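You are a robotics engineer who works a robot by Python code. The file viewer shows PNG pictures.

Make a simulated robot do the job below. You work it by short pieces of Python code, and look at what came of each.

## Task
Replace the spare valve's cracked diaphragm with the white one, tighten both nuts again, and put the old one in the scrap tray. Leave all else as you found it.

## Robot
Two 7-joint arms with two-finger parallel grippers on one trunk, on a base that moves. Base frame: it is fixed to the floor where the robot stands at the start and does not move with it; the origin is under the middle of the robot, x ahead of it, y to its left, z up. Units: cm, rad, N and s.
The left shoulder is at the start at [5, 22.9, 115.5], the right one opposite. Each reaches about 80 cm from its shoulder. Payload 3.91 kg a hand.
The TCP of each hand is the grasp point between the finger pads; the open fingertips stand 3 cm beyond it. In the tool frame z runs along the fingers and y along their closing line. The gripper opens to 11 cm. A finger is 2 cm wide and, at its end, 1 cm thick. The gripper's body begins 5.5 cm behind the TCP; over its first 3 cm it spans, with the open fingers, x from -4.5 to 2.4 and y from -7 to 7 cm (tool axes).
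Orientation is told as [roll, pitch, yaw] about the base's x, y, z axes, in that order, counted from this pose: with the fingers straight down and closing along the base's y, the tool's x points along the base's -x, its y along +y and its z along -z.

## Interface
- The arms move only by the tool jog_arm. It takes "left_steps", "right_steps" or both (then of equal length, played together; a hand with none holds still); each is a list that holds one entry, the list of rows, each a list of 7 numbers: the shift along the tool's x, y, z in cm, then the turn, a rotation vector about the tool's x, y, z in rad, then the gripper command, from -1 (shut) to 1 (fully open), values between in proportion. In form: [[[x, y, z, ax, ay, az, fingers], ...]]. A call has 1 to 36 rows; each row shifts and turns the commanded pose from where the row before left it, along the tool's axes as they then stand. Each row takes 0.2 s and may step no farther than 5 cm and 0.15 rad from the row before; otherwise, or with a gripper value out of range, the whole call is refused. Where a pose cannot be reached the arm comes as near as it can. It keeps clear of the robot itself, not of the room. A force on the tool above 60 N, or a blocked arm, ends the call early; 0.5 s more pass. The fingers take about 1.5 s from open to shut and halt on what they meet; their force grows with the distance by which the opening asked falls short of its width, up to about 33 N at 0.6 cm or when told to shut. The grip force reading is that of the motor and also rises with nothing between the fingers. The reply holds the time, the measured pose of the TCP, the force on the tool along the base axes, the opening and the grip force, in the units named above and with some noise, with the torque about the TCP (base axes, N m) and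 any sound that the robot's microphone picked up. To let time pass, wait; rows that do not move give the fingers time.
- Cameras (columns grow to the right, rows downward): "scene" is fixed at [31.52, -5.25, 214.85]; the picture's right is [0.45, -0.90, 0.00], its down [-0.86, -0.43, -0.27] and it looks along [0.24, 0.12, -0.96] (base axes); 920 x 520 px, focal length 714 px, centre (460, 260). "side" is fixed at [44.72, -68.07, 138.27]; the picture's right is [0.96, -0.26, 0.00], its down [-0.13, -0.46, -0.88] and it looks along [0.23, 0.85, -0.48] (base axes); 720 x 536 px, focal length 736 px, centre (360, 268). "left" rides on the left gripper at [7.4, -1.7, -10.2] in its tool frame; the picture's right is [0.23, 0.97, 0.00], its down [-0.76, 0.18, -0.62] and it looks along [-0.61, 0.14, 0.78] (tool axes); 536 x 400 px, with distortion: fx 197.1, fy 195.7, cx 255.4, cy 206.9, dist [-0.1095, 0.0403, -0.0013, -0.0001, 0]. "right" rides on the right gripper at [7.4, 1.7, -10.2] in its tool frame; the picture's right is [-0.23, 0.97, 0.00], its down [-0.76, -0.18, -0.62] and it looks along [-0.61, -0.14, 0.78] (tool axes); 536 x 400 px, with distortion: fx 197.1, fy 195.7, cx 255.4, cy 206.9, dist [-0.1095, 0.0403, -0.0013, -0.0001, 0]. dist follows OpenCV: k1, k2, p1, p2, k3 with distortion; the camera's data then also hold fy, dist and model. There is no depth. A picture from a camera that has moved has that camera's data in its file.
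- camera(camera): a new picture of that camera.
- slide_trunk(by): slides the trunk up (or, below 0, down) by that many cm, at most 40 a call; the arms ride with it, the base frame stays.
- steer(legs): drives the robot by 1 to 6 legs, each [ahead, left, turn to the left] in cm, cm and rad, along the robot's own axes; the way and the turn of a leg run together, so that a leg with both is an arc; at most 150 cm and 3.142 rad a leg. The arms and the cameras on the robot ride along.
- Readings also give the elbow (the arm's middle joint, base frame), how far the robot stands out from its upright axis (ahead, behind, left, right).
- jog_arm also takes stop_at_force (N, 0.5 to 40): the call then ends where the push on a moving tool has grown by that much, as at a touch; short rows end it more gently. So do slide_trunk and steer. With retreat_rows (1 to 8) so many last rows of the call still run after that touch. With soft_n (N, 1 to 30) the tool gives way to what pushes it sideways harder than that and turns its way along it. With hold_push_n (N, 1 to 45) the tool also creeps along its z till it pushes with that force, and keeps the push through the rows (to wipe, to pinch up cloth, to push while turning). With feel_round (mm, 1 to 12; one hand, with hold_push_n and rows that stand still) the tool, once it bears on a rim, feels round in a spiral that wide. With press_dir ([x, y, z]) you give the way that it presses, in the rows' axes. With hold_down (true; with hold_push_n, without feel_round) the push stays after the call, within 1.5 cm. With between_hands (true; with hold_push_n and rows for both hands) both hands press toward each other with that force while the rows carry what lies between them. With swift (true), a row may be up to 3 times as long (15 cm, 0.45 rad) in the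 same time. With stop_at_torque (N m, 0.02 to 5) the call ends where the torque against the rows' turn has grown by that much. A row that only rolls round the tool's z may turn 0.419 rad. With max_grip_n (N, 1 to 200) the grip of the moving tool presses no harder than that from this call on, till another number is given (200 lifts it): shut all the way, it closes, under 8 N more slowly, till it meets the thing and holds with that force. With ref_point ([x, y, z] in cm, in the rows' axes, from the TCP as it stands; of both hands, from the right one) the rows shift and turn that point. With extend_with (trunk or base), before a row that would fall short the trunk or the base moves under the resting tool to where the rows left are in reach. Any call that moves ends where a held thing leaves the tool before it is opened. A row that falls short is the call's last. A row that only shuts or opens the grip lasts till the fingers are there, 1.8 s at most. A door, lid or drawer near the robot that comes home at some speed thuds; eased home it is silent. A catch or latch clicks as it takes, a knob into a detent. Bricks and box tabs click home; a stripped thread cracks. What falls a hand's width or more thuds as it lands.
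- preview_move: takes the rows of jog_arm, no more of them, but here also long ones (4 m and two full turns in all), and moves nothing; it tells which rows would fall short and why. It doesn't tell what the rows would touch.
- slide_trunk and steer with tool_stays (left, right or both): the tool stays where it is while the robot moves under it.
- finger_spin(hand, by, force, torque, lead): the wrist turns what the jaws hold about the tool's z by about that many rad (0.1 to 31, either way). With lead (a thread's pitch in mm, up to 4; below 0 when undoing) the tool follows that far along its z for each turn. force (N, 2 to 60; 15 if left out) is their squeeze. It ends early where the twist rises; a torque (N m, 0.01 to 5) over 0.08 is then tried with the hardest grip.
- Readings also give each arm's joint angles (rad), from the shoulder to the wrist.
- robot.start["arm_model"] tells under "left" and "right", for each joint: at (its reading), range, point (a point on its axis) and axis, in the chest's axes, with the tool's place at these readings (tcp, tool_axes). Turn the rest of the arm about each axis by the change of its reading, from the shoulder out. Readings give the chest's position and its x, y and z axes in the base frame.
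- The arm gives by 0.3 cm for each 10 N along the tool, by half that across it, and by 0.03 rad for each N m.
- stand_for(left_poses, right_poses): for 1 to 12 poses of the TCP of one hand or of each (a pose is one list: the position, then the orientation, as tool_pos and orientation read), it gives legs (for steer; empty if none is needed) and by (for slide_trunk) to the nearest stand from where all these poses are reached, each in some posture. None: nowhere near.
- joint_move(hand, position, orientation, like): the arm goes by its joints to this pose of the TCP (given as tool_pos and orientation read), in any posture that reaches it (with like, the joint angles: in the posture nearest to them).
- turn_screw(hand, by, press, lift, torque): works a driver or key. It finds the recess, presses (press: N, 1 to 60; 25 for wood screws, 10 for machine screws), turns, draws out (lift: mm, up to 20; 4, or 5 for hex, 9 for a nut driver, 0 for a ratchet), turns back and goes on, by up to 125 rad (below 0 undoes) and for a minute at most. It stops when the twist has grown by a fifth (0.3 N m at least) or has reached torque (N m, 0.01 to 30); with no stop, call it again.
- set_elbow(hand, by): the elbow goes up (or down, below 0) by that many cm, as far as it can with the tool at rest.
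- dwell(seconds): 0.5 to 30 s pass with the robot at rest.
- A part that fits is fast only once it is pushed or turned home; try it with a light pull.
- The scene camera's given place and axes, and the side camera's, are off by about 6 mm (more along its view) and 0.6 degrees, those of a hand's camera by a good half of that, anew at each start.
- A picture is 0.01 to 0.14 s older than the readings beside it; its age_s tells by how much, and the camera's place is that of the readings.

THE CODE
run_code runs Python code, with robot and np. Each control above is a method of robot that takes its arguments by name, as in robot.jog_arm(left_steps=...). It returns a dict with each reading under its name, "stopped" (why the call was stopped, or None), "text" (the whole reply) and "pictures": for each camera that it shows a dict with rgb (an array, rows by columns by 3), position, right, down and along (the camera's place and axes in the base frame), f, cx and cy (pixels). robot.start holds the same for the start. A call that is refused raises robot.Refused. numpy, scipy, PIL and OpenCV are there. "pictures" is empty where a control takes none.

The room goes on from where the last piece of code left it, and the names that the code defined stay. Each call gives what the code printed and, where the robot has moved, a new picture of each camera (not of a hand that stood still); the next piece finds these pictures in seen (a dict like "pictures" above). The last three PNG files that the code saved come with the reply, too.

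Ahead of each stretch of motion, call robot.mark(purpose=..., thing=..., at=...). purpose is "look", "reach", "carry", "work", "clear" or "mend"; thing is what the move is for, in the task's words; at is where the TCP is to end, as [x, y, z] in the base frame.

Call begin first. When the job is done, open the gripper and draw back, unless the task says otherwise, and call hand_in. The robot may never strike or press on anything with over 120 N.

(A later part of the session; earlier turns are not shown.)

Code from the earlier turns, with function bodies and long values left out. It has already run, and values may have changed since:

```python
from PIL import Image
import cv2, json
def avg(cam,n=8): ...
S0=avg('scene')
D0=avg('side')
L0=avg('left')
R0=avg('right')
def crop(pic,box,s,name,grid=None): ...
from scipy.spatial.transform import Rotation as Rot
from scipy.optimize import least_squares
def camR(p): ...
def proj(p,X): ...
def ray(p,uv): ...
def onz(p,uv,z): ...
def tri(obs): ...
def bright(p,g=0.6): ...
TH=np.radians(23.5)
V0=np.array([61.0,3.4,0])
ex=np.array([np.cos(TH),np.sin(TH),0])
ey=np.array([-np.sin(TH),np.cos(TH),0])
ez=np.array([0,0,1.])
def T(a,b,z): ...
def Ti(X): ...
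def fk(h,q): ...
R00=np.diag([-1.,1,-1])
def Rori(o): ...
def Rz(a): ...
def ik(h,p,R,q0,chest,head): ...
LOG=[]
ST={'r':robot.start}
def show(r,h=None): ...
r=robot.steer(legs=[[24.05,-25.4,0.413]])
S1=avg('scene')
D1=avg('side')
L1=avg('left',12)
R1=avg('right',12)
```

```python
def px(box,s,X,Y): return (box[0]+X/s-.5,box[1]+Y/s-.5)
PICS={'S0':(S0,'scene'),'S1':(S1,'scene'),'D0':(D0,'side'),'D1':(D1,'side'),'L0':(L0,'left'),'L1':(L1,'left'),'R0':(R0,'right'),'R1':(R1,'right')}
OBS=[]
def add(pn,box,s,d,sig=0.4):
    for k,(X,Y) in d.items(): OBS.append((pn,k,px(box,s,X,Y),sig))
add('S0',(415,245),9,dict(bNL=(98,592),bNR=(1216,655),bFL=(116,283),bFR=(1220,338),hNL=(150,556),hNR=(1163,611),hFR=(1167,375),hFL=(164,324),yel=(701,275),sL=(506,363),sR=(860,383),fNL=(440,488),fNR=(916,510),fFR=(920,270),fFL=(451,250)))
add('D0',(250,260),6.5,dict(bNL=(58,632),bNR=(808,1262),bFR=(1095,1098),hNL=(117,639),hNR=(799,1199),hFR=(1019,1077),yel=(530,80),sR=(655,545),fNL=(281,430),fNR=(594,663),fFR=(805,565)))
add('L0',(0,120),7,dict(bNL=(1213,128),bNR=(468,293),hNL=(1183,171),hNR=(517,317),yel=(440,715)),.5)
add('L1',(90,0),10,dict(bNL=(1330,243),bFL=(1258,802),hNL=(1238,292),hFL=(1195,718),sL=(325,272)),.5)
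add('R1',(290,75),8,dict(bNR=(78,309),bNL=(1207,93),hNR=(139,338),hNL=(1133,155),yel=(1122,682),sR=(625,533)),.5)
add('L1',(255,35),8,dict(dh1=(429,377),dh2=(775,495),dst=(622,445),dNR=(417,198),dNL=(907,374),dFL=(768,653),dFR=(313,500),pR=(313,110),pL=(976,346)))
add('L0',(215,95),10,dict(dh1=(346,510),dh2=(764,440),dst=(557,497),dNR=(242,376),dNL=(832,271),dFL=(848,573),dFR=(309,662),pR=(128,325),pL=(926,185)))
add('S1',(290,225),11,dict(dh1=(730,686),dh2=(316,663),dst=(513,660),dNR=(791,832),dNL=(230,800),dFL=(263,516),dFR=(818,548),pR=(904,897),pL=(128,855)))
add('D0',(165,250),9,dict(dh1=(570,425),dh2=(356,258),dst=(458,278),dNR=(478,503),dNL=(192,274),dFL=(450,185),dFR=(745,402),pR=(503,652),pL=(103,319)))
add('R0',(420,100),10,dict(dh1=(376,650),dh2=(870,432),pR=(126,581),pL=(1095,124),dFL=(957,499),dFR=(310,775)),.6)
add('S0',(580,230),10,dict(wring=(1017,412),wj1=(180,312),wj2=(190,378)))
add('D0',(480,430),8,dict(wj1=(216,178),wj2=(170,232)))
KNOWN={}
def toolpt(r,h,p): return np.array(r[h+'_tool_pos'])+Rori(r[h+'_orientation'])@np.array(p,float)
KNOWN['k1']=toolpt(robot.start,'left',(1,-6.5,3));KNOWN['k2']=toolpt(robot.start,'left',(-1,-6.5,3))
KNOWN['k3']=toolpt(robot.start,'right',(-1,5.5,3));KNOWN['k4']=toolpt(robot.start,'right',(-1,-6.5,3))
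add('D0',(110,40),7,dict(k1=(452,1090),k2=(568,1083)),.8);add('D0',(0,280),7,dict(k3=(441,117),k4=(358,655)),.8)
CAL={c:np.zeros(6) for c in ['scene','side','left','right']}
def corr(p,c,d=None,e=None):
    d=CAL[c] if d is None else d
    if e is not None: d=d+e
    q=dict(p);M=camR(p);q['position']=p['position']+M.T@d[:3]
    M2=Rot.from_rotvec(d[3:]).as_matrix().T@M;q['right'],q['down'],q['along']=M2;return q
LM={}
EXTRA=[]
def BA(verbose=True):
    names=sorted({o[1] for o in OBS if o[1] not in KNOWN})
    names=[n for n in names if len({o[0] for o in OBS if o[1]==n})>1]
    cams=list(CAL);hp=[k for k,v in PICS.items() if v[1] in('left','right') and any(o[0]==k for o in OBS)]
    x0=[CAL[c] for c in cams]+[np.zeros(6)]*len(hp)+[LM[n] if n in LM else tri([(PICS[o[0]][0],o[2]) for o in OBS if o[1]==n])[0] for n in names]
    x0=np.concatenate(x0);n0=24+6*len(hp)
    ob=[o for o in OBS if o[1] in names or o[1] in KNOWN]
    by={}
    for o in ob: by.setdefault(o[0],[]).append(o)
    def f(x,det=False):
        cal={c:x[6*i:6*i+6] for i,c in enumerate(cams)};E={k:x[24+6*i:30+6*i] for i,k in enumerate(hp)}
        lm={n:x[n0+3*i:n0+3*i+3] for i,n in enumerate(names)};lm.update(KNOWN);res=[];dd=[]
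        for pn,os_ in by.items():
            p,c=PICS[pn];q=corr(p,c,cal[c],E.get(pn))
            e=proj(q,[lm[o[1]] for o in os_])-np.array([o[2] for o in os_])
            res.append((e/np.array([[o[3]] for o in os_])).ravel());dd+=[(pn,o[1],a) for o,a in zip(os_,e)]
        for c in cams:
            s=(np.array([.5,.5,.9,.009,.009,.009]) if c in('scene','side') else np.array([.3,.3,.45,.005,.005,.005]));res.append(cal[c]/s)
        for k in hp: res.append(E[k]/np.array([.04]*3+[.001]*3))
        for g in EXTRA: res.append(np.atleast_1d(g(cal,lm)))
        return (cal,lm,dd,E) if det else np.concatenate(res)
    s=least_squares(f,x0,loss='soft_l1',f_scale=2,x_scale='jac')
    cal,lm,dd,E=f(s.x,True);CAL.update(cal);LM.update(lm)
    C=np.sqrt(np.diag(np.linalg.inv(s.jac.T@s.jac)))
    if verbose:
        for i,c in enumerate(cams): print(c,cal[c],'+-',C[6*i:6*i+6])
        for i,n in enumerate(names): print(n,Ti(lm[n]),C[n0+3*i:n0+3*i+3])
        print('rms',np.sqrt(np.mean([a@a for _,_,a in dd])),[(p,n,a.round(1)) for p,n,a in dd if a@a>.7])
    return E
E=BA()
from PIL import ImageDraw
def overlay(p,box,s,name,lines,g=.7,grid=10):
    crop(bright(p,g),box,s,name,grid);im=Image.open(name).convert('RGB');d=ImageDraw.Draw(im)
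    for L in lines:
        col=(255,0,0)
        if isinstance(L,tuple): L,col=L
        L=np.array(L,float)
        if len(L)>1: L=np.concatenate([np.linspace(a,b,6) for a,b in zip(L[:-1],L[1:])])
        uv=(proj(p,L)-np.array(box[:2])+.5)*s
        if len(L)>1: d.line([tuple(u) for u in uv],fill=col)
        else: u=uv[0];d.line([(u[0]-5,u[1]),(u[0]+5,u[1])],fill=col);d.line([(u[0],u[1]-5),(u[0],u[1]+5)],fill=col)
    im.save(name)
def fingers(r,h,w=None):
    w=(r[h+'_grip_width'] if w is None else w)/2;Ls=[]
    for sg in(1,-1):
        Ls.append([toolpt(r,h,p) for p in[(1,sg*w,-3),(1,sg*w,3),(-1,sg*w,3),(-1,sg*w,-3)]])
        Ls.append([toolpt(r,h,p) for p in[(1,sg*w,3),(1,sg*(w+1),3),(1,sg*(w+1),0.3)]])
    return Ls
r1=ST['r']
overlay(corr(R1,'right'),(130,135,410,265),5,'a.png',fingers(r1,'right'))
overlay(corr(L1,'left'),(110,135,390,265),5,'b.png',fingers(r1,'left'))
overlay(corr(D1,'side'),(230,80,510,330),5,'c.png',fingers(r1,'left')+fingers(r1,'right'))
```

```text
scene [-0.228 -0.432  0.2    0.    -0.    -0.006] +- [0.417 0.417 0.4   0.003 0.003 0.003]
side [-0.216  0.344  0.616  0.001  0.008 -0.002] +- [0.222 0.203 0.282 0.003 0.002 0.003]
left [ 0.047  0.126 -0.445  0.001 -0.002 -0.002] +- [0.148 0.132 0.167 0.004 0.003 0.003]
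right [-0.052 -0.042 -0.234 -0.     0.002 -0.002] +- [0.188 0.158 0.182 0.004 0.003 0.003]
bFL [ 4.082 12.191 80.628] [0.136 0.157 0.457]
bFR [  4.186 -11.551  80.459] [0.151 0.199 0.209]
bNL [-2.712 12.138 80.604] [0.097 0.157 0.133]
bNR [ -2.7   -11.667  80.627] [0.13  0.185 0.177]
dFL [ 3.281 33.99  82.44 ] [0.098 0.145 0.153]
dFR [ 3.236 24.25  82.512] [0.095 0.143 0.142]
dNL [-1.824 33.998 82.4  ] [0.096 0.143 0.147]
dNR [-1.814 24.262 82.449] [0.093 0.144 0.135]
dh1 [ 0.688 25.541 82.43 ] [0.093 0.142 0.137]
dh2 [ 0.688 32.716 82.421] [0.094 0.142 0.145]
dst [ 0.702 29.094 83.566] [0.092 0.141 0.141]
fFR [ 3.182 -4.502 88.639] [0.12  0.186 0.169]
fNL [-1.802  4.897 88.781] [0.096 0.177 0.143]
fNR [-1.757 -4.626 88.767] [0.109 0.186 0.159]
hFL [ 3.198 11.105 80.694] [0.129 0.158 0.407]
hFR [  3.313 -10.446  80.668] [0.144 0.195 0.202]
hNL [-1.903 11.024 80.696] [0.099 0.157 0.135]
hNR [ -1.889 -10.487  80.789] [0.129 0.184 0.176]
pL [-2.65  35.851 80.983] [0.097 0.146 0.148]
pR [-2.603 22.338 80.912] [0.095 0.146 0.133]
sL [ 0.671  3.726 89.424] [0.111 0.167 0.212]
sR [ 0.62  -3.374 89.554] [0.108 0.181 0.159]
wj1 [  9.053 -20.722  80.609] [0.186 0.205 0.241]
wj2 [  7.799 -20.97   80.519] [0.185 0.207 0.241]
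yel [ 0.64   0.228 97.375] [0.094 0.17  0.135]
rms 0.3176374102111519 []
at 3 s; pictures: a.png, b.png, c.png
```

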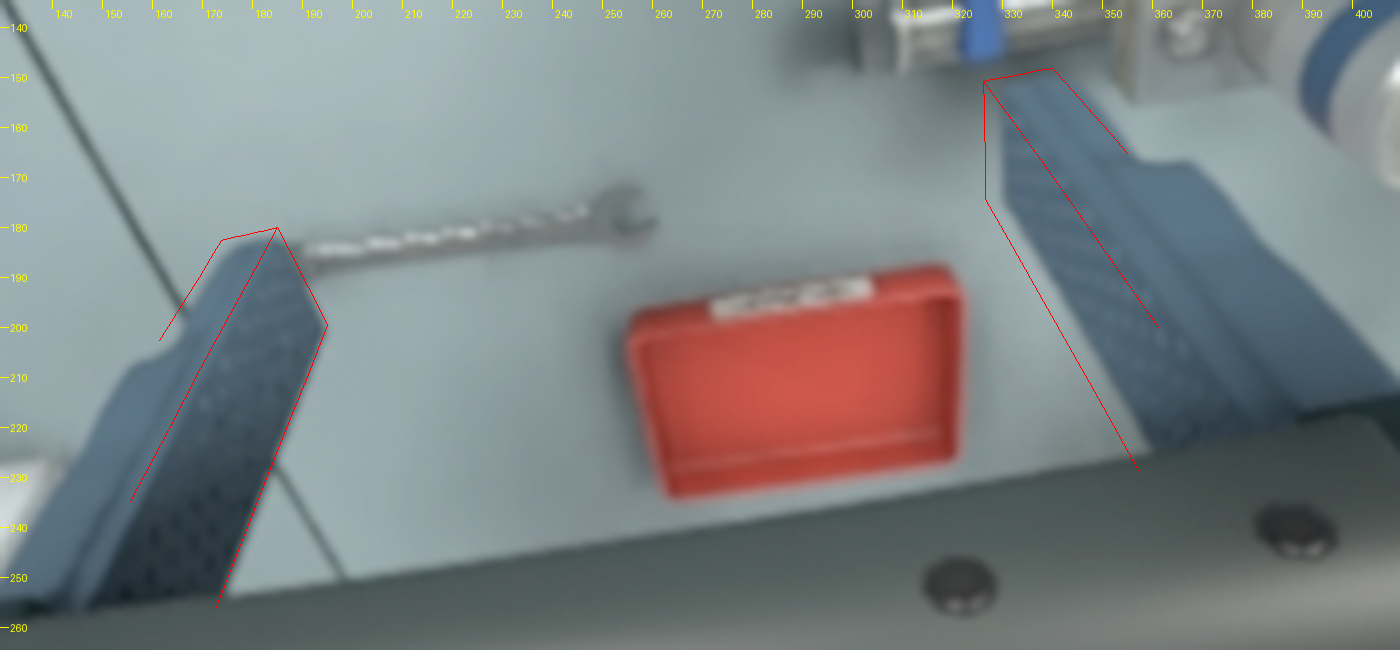

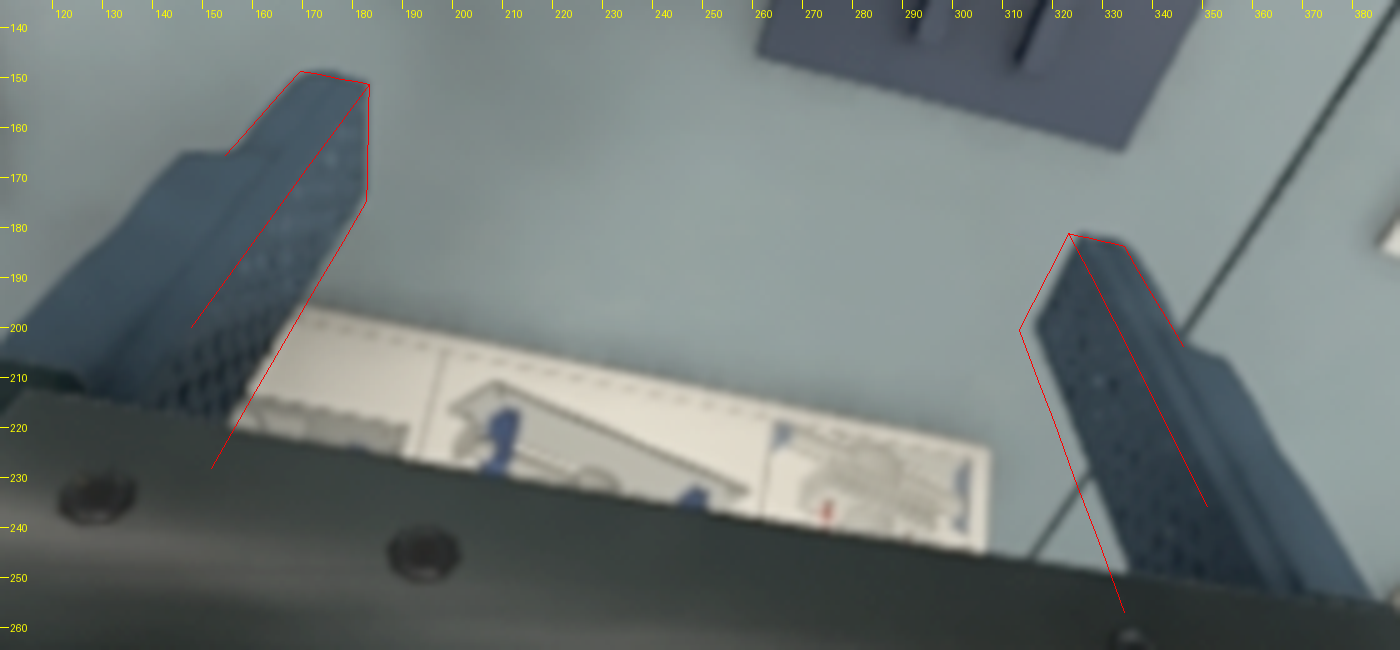

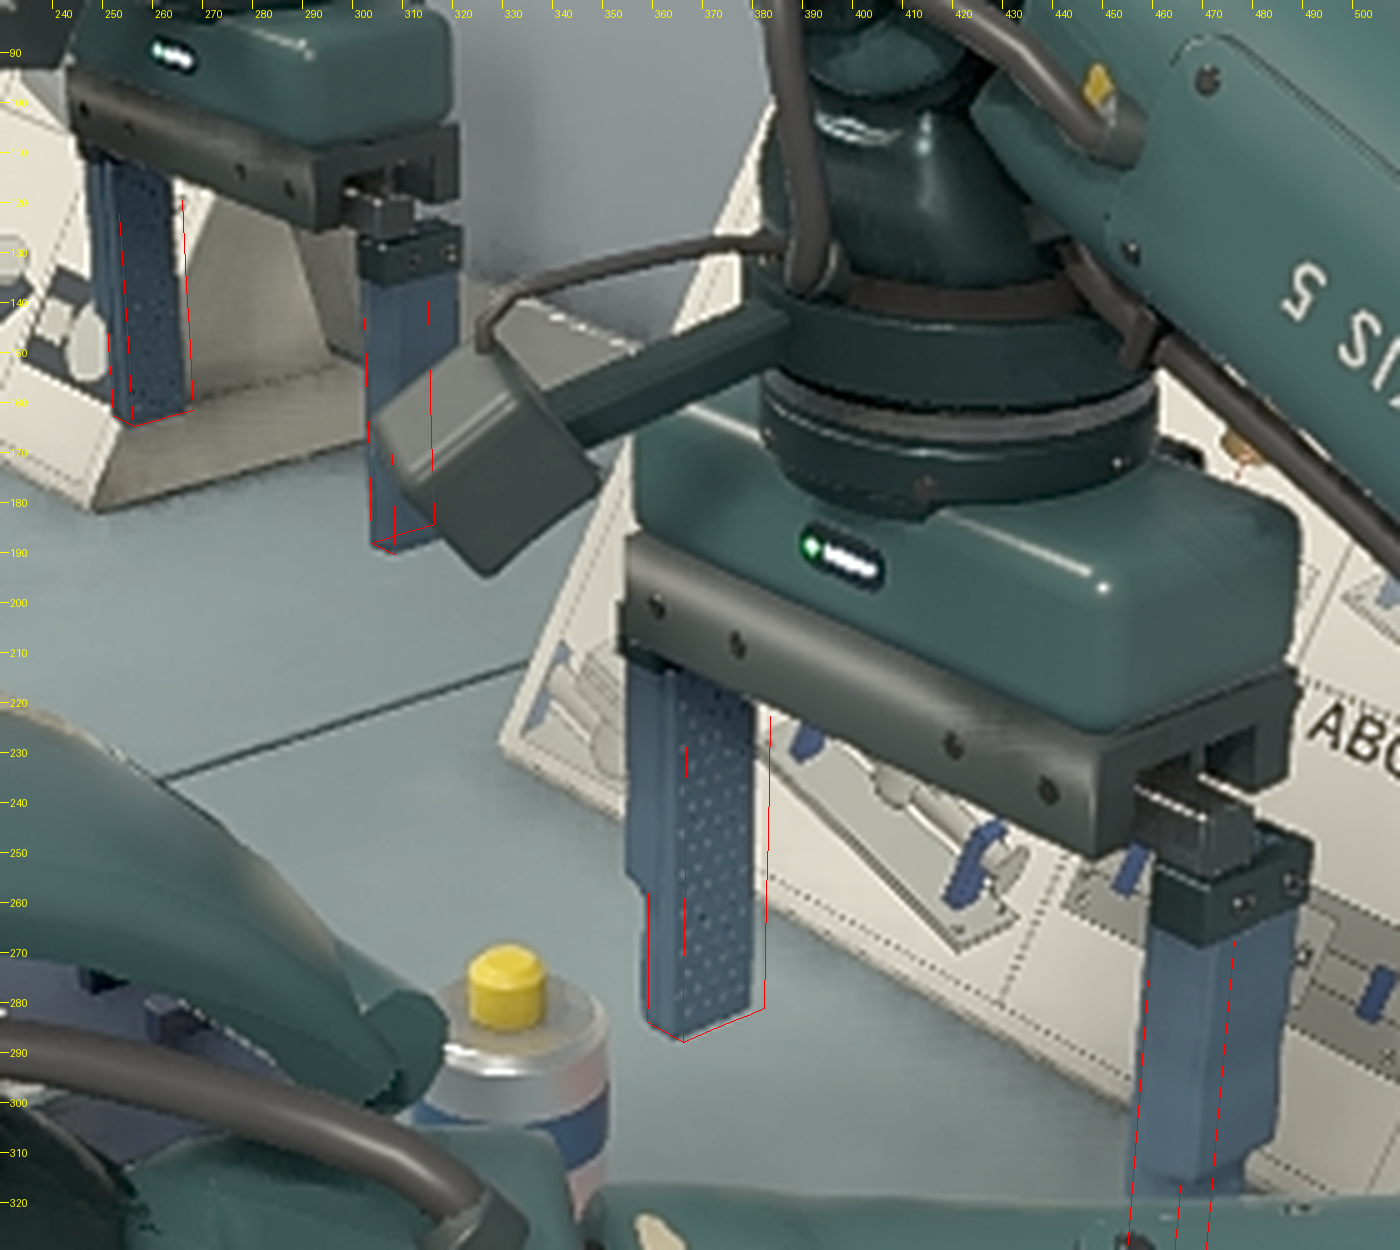

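```python
def toolcam(p,r,h):
    R=Rori(r[h+'_orientation']);t=np.array(r[h+'_tool_pos']);q=dict(p)
    q['position']=R.T@(p['position']-t)
    for k in('right','down','along'): q[k]=R.T@p[k]
    return q
TC={'left':toolcam(L1,r1,'left'),'right':toolcam(R1,r1,'right')}
for h in TC: print(h,TC[h]['position'],camR(TC[h]))
print(toolcam(L0,robot.start,'left')['position'],toolcam(R0,robot.start,'right')['position'])
FO={'right':[((-1,-1),px((130,135),5,328,325)),((-1,1),px((130,135),5,1003,197)),((1,1),px((130,135),5,1003,87)),((1,-1),px((130,135),5,275,235))],
    'left':[((-1,-1),px((110,135),5,363,200)),((1,-1),px((110,135),5,367,83)),((-1,1),px((110,135),5,1036,326)),((1,1),px((110,135),5,1077,236))]}
def fres(cal,lm):
    def g(v):
        return np.concatenate([(proj(corr(TC[h],h,cal[h]),[(a*v[0],b*v[1],v[2]) for (a,b),_ in FO[h]])-np.array([u for _,u in FO[h]])).ravel()/.5 for h in FO]+[(v-np.array([.97,5.52,2.97]))/np.array([.05,.06,.04])])
    v=np.array([.97,5.52,2.97]);r0=g(v);J=np.stack([(g(v+1e-3*e)-r0)/1e-3 for e in np.eye(3)],1)
    dv=np.linalg.lstsq(J,-r0,rcond=None)[0];ST['fing']=v+dv
    return r0+J@dv
EXTRA[:]=[fres]
add('D1',(230,80),5,dict(k5=(682,1042),k6=(132,426)),.7)
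KNOWN['k5']=toolpt(r1,'right',(.95,5.55,3));KNOWN['k6']=toolpt(r1,'left',(.95,5.55,3))
E=BA();print(ST['fing'],fres(CAL,LM))
def top(p,c,half,z,s,name=None,g=.8,lines=[],tick=1):
    # top-down view in table coords: up=+ex, left=+ey
    a=np.arange(c[0]+half[0],c[0]-half[0],-1/s);b=np.arange(c[1]+half[1],c[1]-half[1],-1/s)
    A,B=np.meshgrid(a,b,indexing='ij');X=V0+A[...,None]*ex+B[...,None]*ey+z*ez
    uv=proj(p,X.reshape(-1,3)).reshape(A.shape+(2,)).astype(np.float32)
    im=cv2.remap(p['rgb'].astype(np.float32),uv[...,0],uv[...,1],cv2.INTER_CUBIC)
    lo,hi=np.percentile(im,[.3,99.5]);im=(255*np.clip((im-lo)/(hi-lo),0,1)**g).astype(np.uint8)
    im=Image.fromarray(im);d=ImageDraw.Draw(im)
    f=lambda u,v:((b[0]-v)*s,(a[0]-u)*s)
    for u in np.arange(np.ceil(a[-1]/tick)*tick,a[0],tick): d.line([(0,f(u,0)[1]),(8,f(u,0)[1])],fill=(255,255,0));d.text((10,f(u,0)[1]-5),f'{u:g}',fill=(255,255,0))
    for v in np.arange(np.ceil(b[-1]/tick)*tick,b[0],tick): d.line([(f(0,v)[0],0),(f(0,v)[0],8)],fill=(255,255,0));d.text((f(0,v)[0]+2,8),f'{v:g}',fill=(255,255,0))
    for L in lines:
        col=(255,0,0)
        if isinstance(L,tuple): L,col=L
        d.line([f(*q[:2]) for q in L],fill=col)
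    if name: im.save(name)
    return im
def cat(ims,name,vert=False):
    W=(max if vert else sum)(i.width for i in ims);H=(sum if vert else max)(i.height for i in ims);o=Image.new('RGB',(W,H));k=0
    for i in ims: o.paste(i,(0,k) if vert else (k,0));k+=i.height if vert else i.width
    o.save(name);return o
cat([top(corr(S0,'scene'),(7.5,-29),(3,10),80.6,70),top(corr(D0,'side'),(7.5,-29),(3,10),80.6,70),top(corr(R1,'right'),(7.5,-29),(3,10),80.6,70)],'a.png',True)
cat([top(corr(L1,'left'),(.65,3.75),(1.6,1.6),89.4,130),top(corr(S0,'scene'),(.65,3.75),(1.6,1.6),89.4,130),top(corr(D0,'side'),(.65,3.75),(1.6,1.6),89.4,130)],'b.png')
cat([top(corr(R1,'right'),(.65,-3.35),(1.6,1.6),89.4,130),top(corr(S0,'scene'),(.65,-3.35),(1.6,1.6),89.4,130),top(corr(D0,'side'),(.65,-3.35),(1.6,1.6),89.4,130)],'c.png')
```

```text
left [  7.448  -1.636 -10.093] [[ 0.229  0.973 -0.   ]
 [-0.761  0.179 -0.623]
 [-0.607  0.143  0.782]]
right [  7.312   1.782 -10.268] [[-0.227  0.974  0.002]
 [-0.762 -0.176 -0.624]
 [-0.607 -0.143  0.782]]
[  7.348  -1.627 -10.053] [  7.298   1.667 -10.091]
scene [-0.164 -0.407  0.118  0.    -0.    -0.005] +- [0.381 0.402 0.271 0.003 0.003 0.002]
side [-0.222  0.312  0.51   0.     0.009 -0.001] +- [0.138 0.135 0.145 0.002 0.002 0.002]
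left [-0.04   0.181 -0.453  0.002 -0.002 -0.001] +- [0.054 0.059 0.102 0.003 0.003 0.002]
right [-0.202 -0.084 -0.191 -0.001  0.003 -0.001] +- [0.044 0.057 0.107 0.003 0.002 0.002]
bFL [ 4.091 12.118 80.653] [0.114 0.087 0.443]
bFR [  4.186 -11.635  80.477] [0.097 0.128 0.157]
bNL [-2.706 12.069 80.615] [0.066 0.079 0.094]
bNR [ -2.7   -11.742  80.636] [0.077 0.096 0.126]
dFL [ 3.307 33.935 82.442] [0.075 0.096 0.125]
dFR [ 3.255 24.184 82.516] [0.07  0.078 0.11 ]
dNL [-1.802 33.945 82.399] [0.073 0.087 0.122]
dNR [-1.799 24.199 82.454] [0.067 0.072 0.106]
dh1 [ 0.706 25.477 82.432] [0.068 0.075 0.107]
dh2 [ 0.711 32.661 82.42 ] [0.07  0.087 0.117]
dst [ 0.723 29.033 83.569] [0.068 0.079 0.113]
fFR [ 3.181 -4.582 88.663] [0.078 0.118 0.122]
fNL [-1.801  4.824 88.801] [0.066 0.112 0.108]
fNR [-1.761 -4.703 88.791] [0.069 0.113 0.115]
hFL [ 3.207 11.032 80.718] [0.105 0.087 0.392]
hFR [  3.313 -10.528  80.685] [0.091 0.123 0.15 ]
hNL [-1.896 10.954 80.708] [0.067 0.08  0.096]
hNR [ -1.889 -10.562  80.799] [0.076 0.098 0.125]
pL [-2.629 35.802 80.979] [0.073 0.092 0.122]
pR [-2.59  22.273 80.915] [0.069 0.073 0.103]
sL [ 0.682  3.648 89.442] [0.076 0.097 0.186]
sR [ 0.615 -3.458 89.578] [0.066 0.107 0.115]
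wj1 [  9.052 -20.812  80.629] [0.119 0.131 0.178]
wj2 [  7.796 -21.06   80.539] [0.118 0.132 0.179]
yel [ 0.639  0.146 97.384] [0.055 0.085 0.088]
rms 0.32171754722767604 []
[0.949 5.616 2.959] [-0.832  0.825 -0.196  0.257 -0.378 -0.747  1.197 -0.252  0.511 -1.549 -0.36   0.752 -1.625  0.731  1.046  0.122 -0.427  1.606 -0.284]
at 3 s; pictures: a.png, b.png, c.png
```

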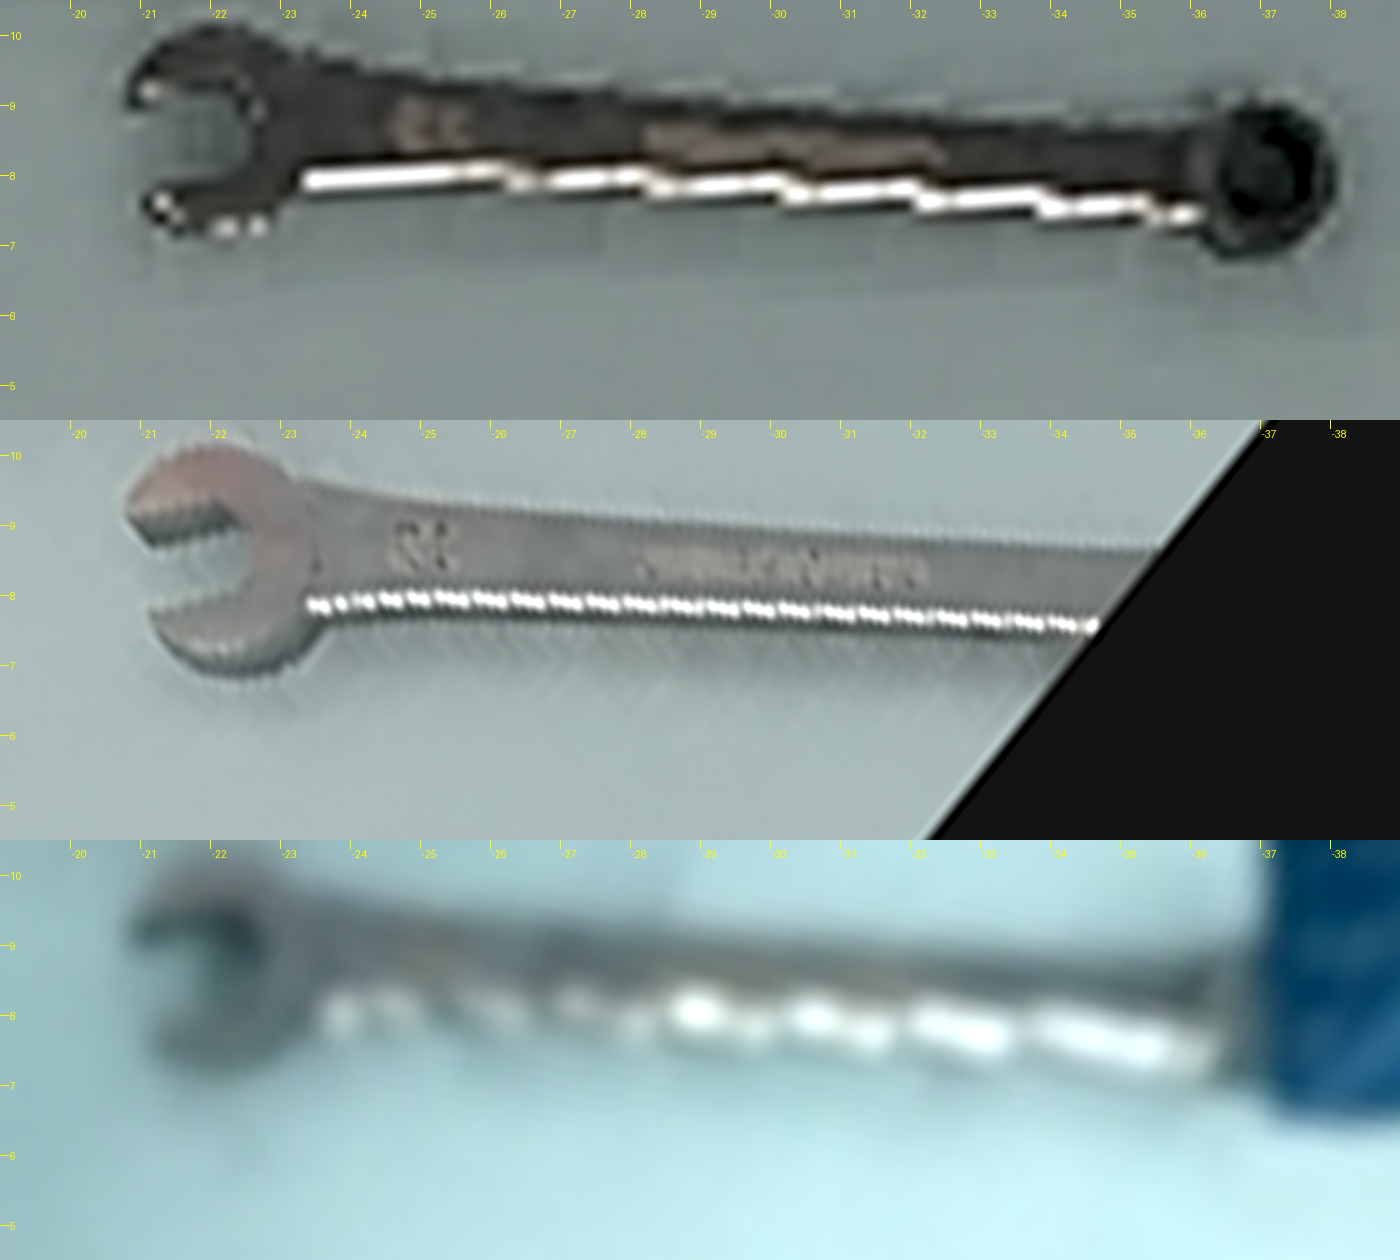

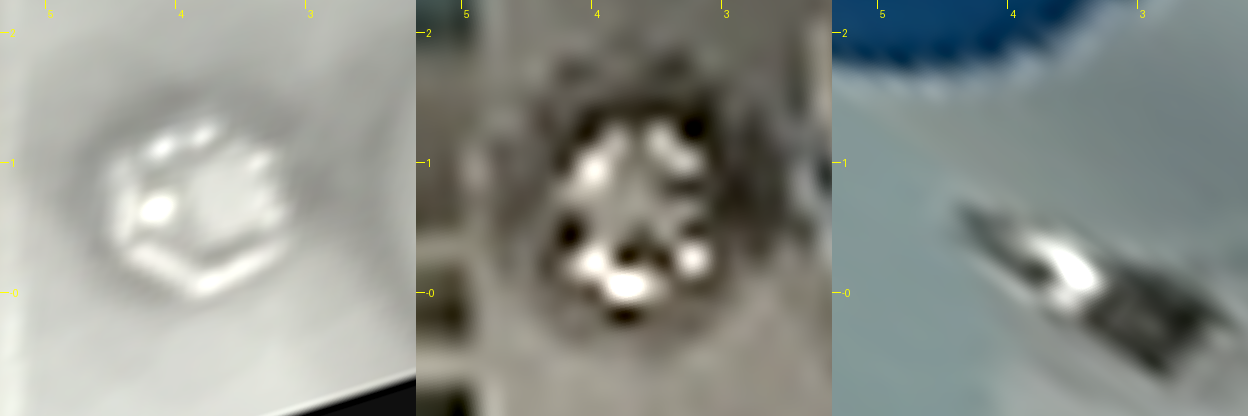

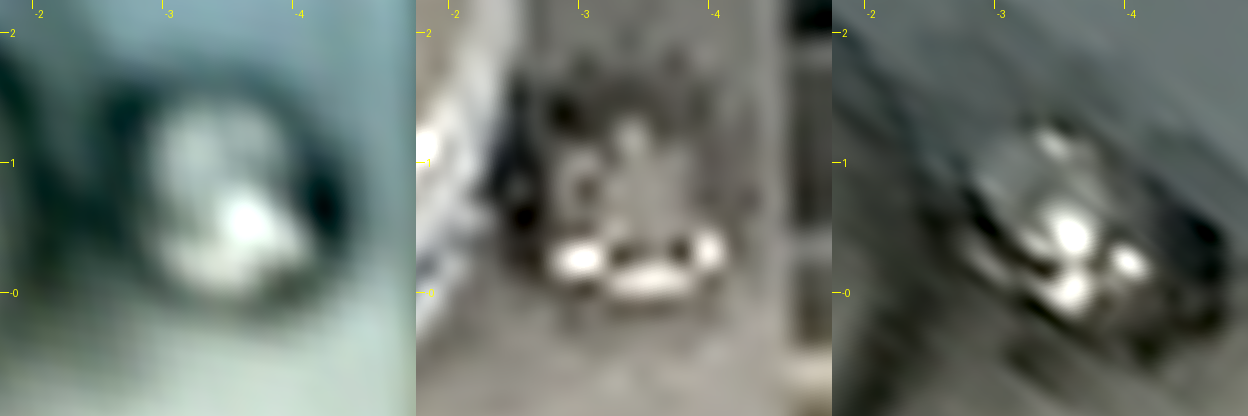

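```python
from scipy.interpolate import CubicSpline, PchipInterpolator
from scipy.spatial.transform import Slerp
def RT(yaw,tilt=0):
    # yaw (deg) in the bench frame; tilt (deg) about tool y
    return Rz(TH+np.radians(yaw))@R00@Rot.from_rotvec([0,np.radians(tilt),0]).as_matrix()
def g_of(w): return float(np.clip(-1+2*w/11,-1,1))
def meas(r,h): return np.array(r[h+'_tool_pos'],float),Rori(r[h+'_orientation'])
CMD={h:[*meas(r1,h),1.0] for h in('left','right')}
CMD['left'][1]=Rz(0.4325)@R00;CMD['right'][1]=Rz(0.4325)@R00
def rows_from(h,poses):
    p,R,g=CMD[h];rows=[]
    for p1,R1_,g1 in poses:
        rows.append([float(x) for x in np.r_[R.T@(p1-p),Rot.from_matrix(R.T@R1_).as_rotvec(),g1]]);p,R=p1,R1_
    return rows
def path(h,wps,v=3.5,w=0.13,n=None,ease=True):
    # smooth path through waypoints (pos,R,grip); None keeps the last value
    P=[list(CMD[h])]
    for q in wps: P.append([P[-1][i] if q[i] is None else q[i] for i in range(3)])
    c=[0]
    for a,b in zip(P[:-1],P[1:]):
        c.append(c[-1]+max(np.linalg.norm(b[0]-a[0])/v,Rot.from_matrix(a[1].T@b[1]).magnitude()/w,0.3))
    c=np.array(c);fp=PchipInterpolator(c,[Ti(q[0]) for q in P]);sl=Slerp(c,Rot.from_matrix([q[1] for q in P]))
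    N=n or int(np.ceil(c[-1]+(1.5 if ease and c[-1]>2 else 0)))
    while True:
        wt=np.ones(N)
        if ease and N>=4: wt[0]=.5;wt[-1]=.35;wt[-2]=.7
        s=np.minimum(np.cumsum(wt)/wt.sum()*c[-1],c[-1])
        out=[(T(*fp(t)),sl(t).as_matrix(),float(np.interp(t,c,[q[2] for q in P]))) for t in s]
        rows=np.array(rows_from(h,out))
        if np.linalg.norm(rows[:,:3],axis=1).max()<4.9 and np.linalg.norm(rows[:,3:6],axis=1).max()<.148: return out
        N+=1
MOUNT={'left':[],'right':[]}
def run(poses,quiet=False,**kw):
    # poses: dict hand -> list of poses
    a={h+'_steps':[rows_from(h,ps)] for h,ps in poses.items()}
    r=robot.jog_arm(**a,**kw);LOG.append(r['text']);ST['r']=r
    for h,ps in poses.items():
        if r['stopped'] or 'soft_n' in kw or 'hold_push_n' in kw: CMD[h]=[*meas(r,h),ps[-1][2]]
        else: CMD[h]=list(ps[-1])
        if h in r['pictures']: MOUNT[h].append(toolcam(r['pictures'][h],r,h)['position'])
    if not quiet:
        show(r,list(poses)[0] if len(poses)==1 else None)
        for h,ps in poses.items():
            p,R=meas(r,h);print('  err',h,Ti(p)-Ti(ps[-1][0]),Rot.from_matrix(R@ps[-1][1].T).as_rotvec())
        ex_=[l for l in r['text'].split('\n') if not l.startswith(('t:','left_','right_','trunk','robot x','stands','chest'))]
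        if ex_: print('  ',ex_)
    return r
def go(h,wps,v=3.5,w=.13,n=None,ease=True,**kw): return run({h:path(h,wps,v,w,n,ease)},**kw)
def prev(h,ps): print(robot.preview_move(**{h+'_steps':[rows_from(h,ps)]})['text'])
def mark(p,t,at): robot.mark(purpose=p,thing=t,at=[round(float(x),2) for x in at])
ZT=80.2
wa=np.radians(87.3);WG=np.array([8.66,-21.9])-8.5*np.array([np.cos(wa),np.sin(wa)]);print(WG)
ps=path('right',[(T(WG[0]-1,WG[1]+.5,93),RT(-88),g_of(4)),(T(*WG,ZT+6),RT(-92.7),g_of(3.2))])
print(len(ps));prev('right',ps)
```

```text
[  8.26  -30.391]
16
every row is in reach
at 3 s; pictures: scene, side
```

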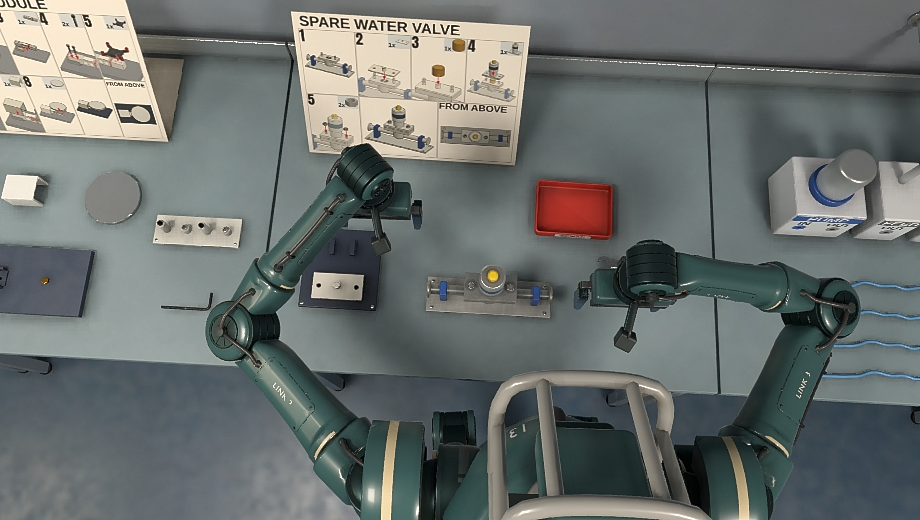

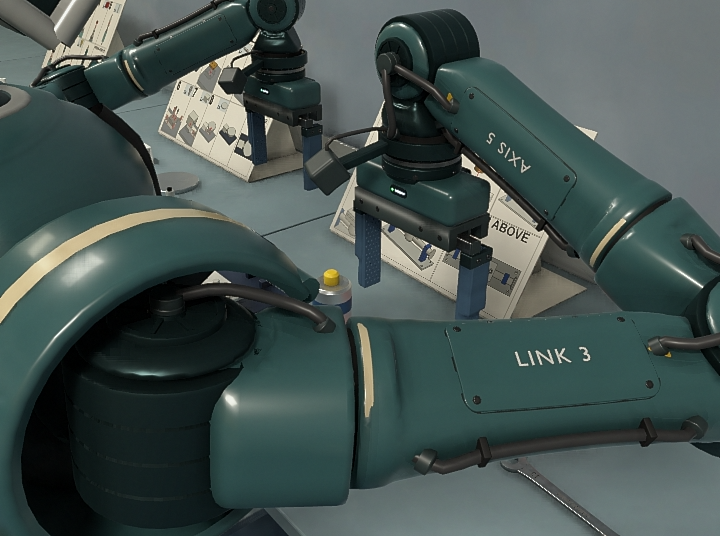

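```python
mark('reach','wrench',T(*WG,ZT+3.1))
ps=path('right',[(T(WG[0]-1,WG[1]+.5,93),RT(-88),g_of(4)),(T(*WG,ZT+5),RT(-92.7),g_of(3.2))])
r=run({'right':ps});print(list(r['pictures']),MOUNT)
R2=avg('right',8);PICS['R2']=(R2,'right');r2=r
top(corr(R2,'right'),(8.3,-29),(4,10),80.65,70,'a.png')
```

```text
t=6.8 stopped=None
 right: T[  8.443 -30.136  84.97 ] rpy -0.004 0.003 yawT -92.6 F[-0.4, 0.4, -0.4] M[0.0, 0.03, -0.01] w=3.21 gf=0.1 q=[1.311, 0.838, -1.571, 1.728, -1.77, 1.408, -0.597]
  err right [ 0.184  0.254 -0.23 ] [0.001 0.005 0.002]
   ["right joints allow a turn about the tool's z of: [3.665, -2.443]"]
[] {'left': [], 'right': []}
at 7 s; pictures: scene, right, side, a.png
```

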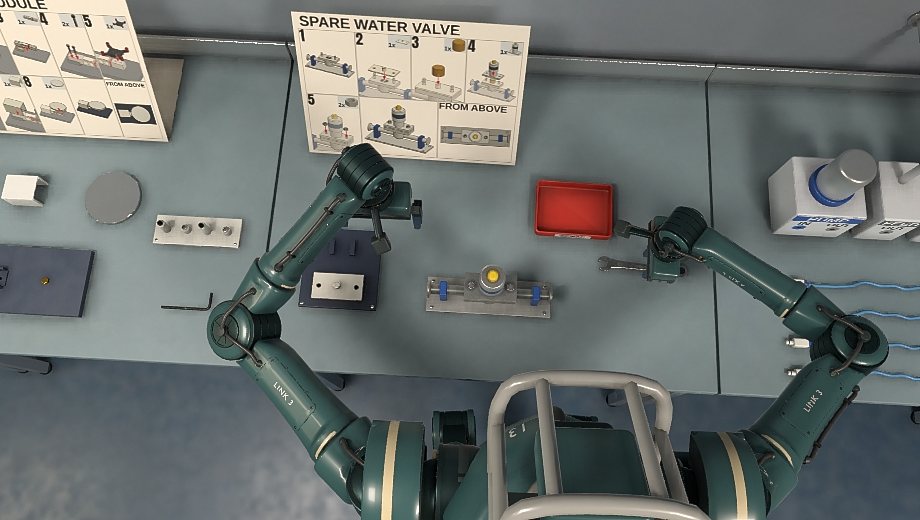

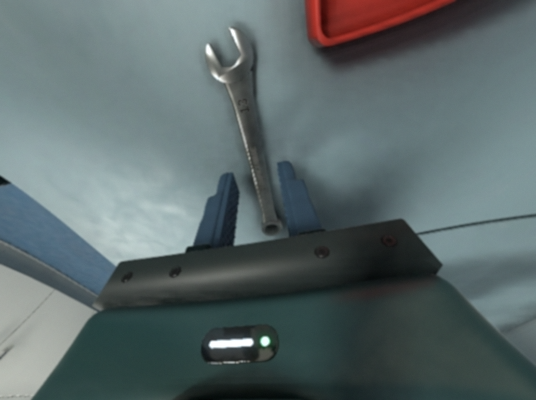

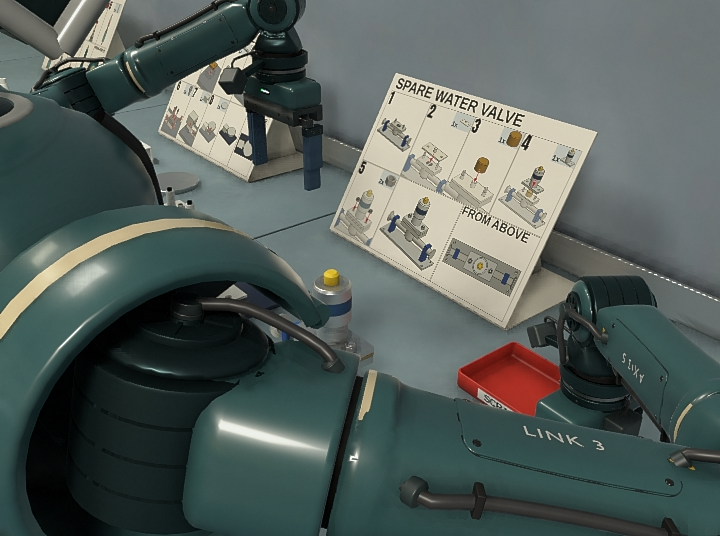

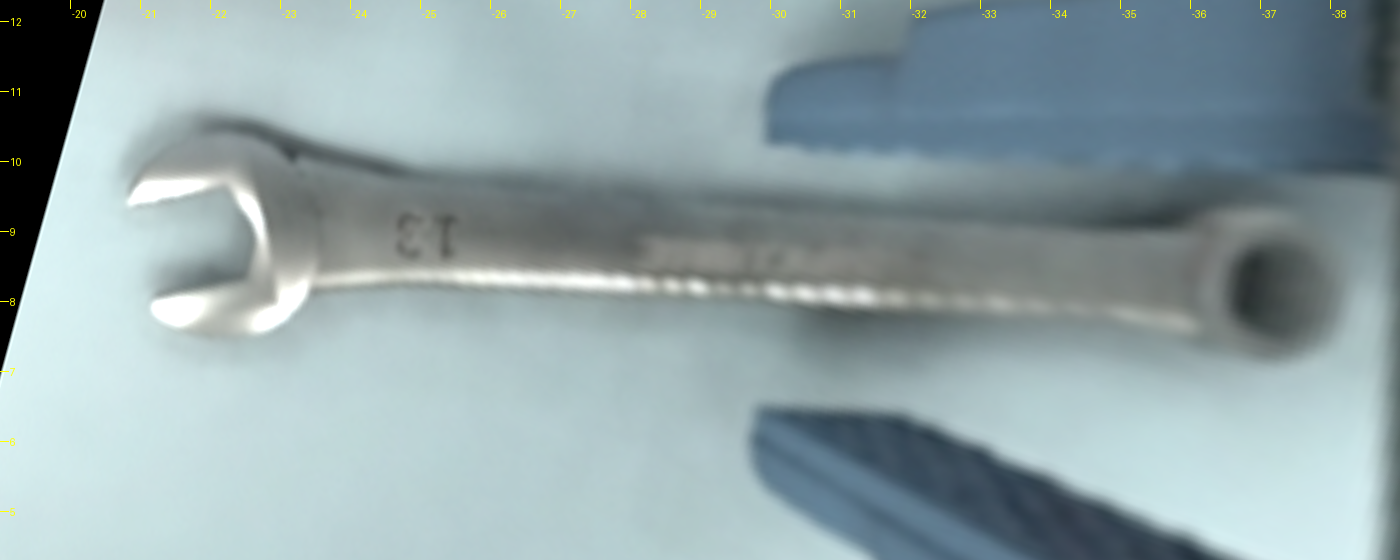

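```python
print(toolcam(R2,r2,'right')['position'],camR(toolcam(R2,r2,'right')))
print(R2['position'],seen['right']['position'],robot.camera(camera='right')['pictures']['right']['position'])
print(r2['text'])
def fkr(r,h):
    p,R,_=fk(h,r[h+'_joint angles']);A=np.array(r['chest axes']).T
    return np.array(r['chest position'])+A@p,A@R
for rr in(robot.start,r1,r2):
    for h in('left','right'): print(h,Ti(fkr(rr,h)[0])-Ti(rr[h+'_tool_pos']))
overlay(corr(R2,'right'),(180,10,340,250),5,'a.png',fingers(r2,'right'))
```

```text
[  7.312   1.83  -10.206] [[-0.226  0.974 -0.001]
 [-0.762 -0.177 -0.623]
 [-0.607 -0.14   0.782]]
[ 79.91 -13.4   95.19] [ 79.91 -13.4   95.19] [ 79.91 -13.4   95.19]
t: 6.8
left_tool_pos: [60.14, 24.21, 104.77]
left_orientation: [0.0, 0.001, 0.432]
left_force: [0.4, -0.5, -0.3]
left_torque: [0.02, 0.01, 0.0]
left_grip_width: 11.0
left_grip_force: 0.1
left_joint angles: [1.323, 0.853, -0.949, 1.728, 1.466, -2.021, 0.799]
left_elbow: [34.27, 32.36, 110.8]
right_tool_pos: [80.76, -20.87, 84.97]
right_orientation: [-0.004, 0.003, -1.206]
right_force: [-0.4, 0.4, -0.4]
right_torque: [0.0, 0.03, -0.01]
right_grip_width: 3.21
right_grip_force: 0.1
right_joint angles: [1.311, 0.838, -1.571, 1.728, -1.77, 1.408, -0.597]
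right_elbow: [72.21, -49.29, 109.1]
right joints allow a turn about the tool's z of: [3.665, -2.443]
trunk travel left (down, up): [-37.5, 12.8]
robot x, y, heading: [29.41, -19.82, 0.428]
stands out: [52.0, 29.5, 52.5, 50.8]
chest position: [29.43, -19.84, 115.04]
chest axes: [[0.9077, 0.4197, 0.0], [-0.4197, 0.9077, 0.0], [0.0, 0.0, 1.0]]
left [0.14  0.202 0.018]
right [0.057 0.133 0.07 ]
left [-0.009  0.185 -0.091]
right [-0.081  0.11  -0.015]
left [ 0.18   0.041 -0.05 ]
right [ 0.004 -0.011  0.1  ]
at 7 s; pictures: a.png
```

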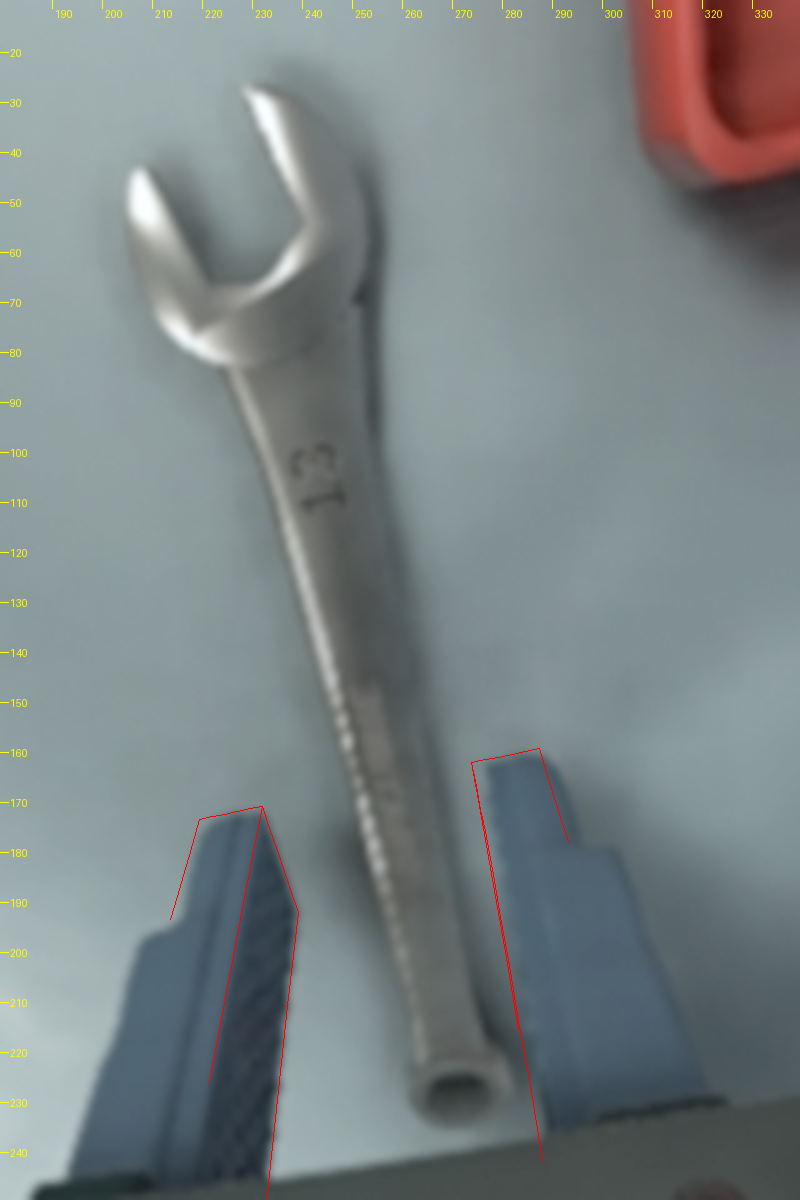

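```python
def setTC():
    for h,sg in(('left',-1),('right',1)):
        TC[h]=dict(TC[h]);TC[h]['position']=np.array([7.36,1.70*sg,-10.17])
        TC[h]['right']=np.array([-.2276*sg,.9737,0]);TC[h]['along']=np.array([-.6070,-.1418*sg,.7819]);TC[h]['down']=np.cross(TC[h]['along'],TC[h]['right'])
setTC()
def campose(p,h):
    R=camR(p).T@camR(TC[h]);return p['position']-R@TC[h]['position'],R
for p,rr,h in((R2,r2,'right'),(R1,r1,'right'),(L1,r1,'left')):
    a,R=campose(p,h);print(Ti(a)-Ti(rr[h+'_tool_pos']),Rot.from_matrix(R@meas(rr,h)[1].T).as_rotvec())
add('R2',(180,10),5,dict(wj1=(245,88),wj2=(138,168),wring=(458,1083),w13=(318,478)),.7)
add('D0',(480,430),8,dict(w13=(437,362)));add('S0',(580,230),10,dict(w13=(402,340)))
add('R1',(130,135),5,dict(wj1=(655,223),wj2=(640,186)),.8)
E=BA();print(ST['fing'],E)
```

```text
[ 0.146 -0.058  0.034] [ 0.    -0.001  0.002]
[0.047 0.072 0.1  ] [-0.001 -0.001  0.001]
[-0.093  0.077 -0.077] [0.    0.    0.002]
scene [-0.339 -0.41   0.015  0.001  0.001 -0.008] +- [0.38  0.398 0.198 0.003 0.003 0.001]
side [-0.157  0.133  0.231 -0.002  0.009 -0.003] +- [0.145 0.127 0.112 0.002 0.002 0.002]
left [ 0.059  0.03  -0.366 -0.001 -0.002 -0.004] +- [0.049 0.058 0.085 0.003 0.002 0.002]
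right [-0.113 -0.023 -0.181 -0.002  0.002 -0.004] +- [0.039 0.054 0.081 0.003 0.002 0.002]
bFL [ 4.183 12.163 80.464] [0.112 0.075 0.446]
bFR [  4.351 -11.655  80.328] [0.073 0.097 0.132]
bNL [-2.628 12.104 80.461] [0.059 0.067 0.088]
bNR [ -2.569 -11.769  80.497] [0.058 0.069 0.105]
dFL [ 3.344 34.001 82.286] [0.073 0.094 0.121]
dFR [ 3.311 24.241 82.374] [0.066 0.073 0.107]
dNL [-1.774 33.999 82.242] [0.071 0.086 0.117]
dNR [-1.75  24.248 82.307] [0.064 0.067 0.102]
dh1 [ 0.755 25.53  82.289] [0.065 0.07  0.103]
dh2 [ 0.746 32.719 82.267] [0.069 0.085 0.113]
dst [ 0.762 29.09  83.425] [0.066 0.076 0.11 ]
fFR [ 3.311 -4.571 88.566] [0.063 0.096 0.109]
fNL [-1.716  4.847 88.704] [0.059 0.099 0.102]
fNR [-1.651 -4.698 88.696] [0.057 0.092 0.104]
hFL [ 3.299 11.073 80.527] [0.103 0.073 0.396]
hFR [  3.469 -10.546  80.539] [0.069 0.093 0.127]
hNL [-1.815 10.989 80.555] [0.06  0.067 0.089]
hNR [ -1.758 -10.585  80.661] [0.058 0.071 0.106]
pL [-2.601 35.856 80.813] [0.072 0.092 0.117]
pR [-2.534 22.318 80.764] [0.065 0.067 0.098]
sL [ 0.754  3.688 89.288] [0.07  0.081 0.182]
sR [ 0.729 -3.438 89.487] [0.054 0.088 0.104]
w13 [  8.896 -25.137  80.487] [0.061 0.059 0.117]
wj1 [  9.349 -20.833  80.407] [0.057 0.06  0.122]
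wj2 [  7.901 -21.182  80.495] [0.057 0.059 0.116]
wring [  8.211 -37.179  80.376] [0.093 0.132 0.198]
yel [ 0.734  0.196 97.32 ] [0.049 0.067 0.078]
rms 0.39827376557373956 [('D0', 'k4', array([ 0.9, -0.2])), ('L0', 'yel', array([-0.3,  1.1])), ('R1', 'wj2', array([0.6, 1.5])), ('D1', 'k5', array([-1. ,  0.1]))]
[0.945 5.589 2.953] {'L0': array([-0.   ,  0.002, -0.012,  0.   , -0.   , -0.   ]), 'L1': array([-0.01 ,  0.017,  0.009, -0.   , -0.   , -0.   ]), 'R0': array([ 0.002,  0.002,  0.003, -0.   , -0.   ,  0.   ]), 'R1': array([-0.001,  0.007,  0.002, -0.   ,  0.   , -0.   ]), 'R2': array([-0.034, -0.015, -0.013,  0.   , -0.   , -0.   ])}
at 7 s; pictures: none, as the robot has not moved
```

```python
def pose(h):
    return campose(robot.camera(camera=h)['pictures'][h],h)
def sync(h):
    a,R=pose(h);CMD[h][0]=a;CMD[h][1]=R;return Ti(a)
def yawof(R): x=R[:,0];return (np.degrees(np.arctan2(x@ey,x@ex)))%360-180
print(sync('right'))
WG=np.array([8.58,-30.4]);ZT=80.0
ps=path('right',[(T(*WG,83.35),RT(-93.0),g_of(2.6))],v=.5)
ps+=[(T(*WG,83.35-.06*i),RT(-93.0),g_of(2.6)) for i in range(1,11)]
r=run({'right':ps},stop_at_force=2.5);print(sync('right'))
```

```text
[  8.59  -30.195  85.004]
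t=10.4 stopped=stopped in row 15 (right hand): the force on the tool changed by as much as was asked; the commanded pose now lies on the row's line, as far along as the tool got
 right: T[  8.278 -30.468  83.06 ] rpy 0.003 -0.002 yawT -93.1 F[0.2, 0.1, -1.2] M[-0.02, 0.01, 0.04] w=2.64 gf=0.0 q=[1.276, 0.838, -1.585, 1.714, -1.806, 1.37, -0.593]
  err right [-0.302 -0.068  0.31 ] [-0.001 -0.004 -0.002]
   ["right joints allow a turn about the tool's z of: [3.665, -2.443]", "stopped in row 15 (right hand): the force on the tool changed by as much as was asked; the commanded pose now lies on the row's line, as far along as the tool got"]
[  8.38  -30.629  83.063]
at 10 s; pictures: scene, right, side
```

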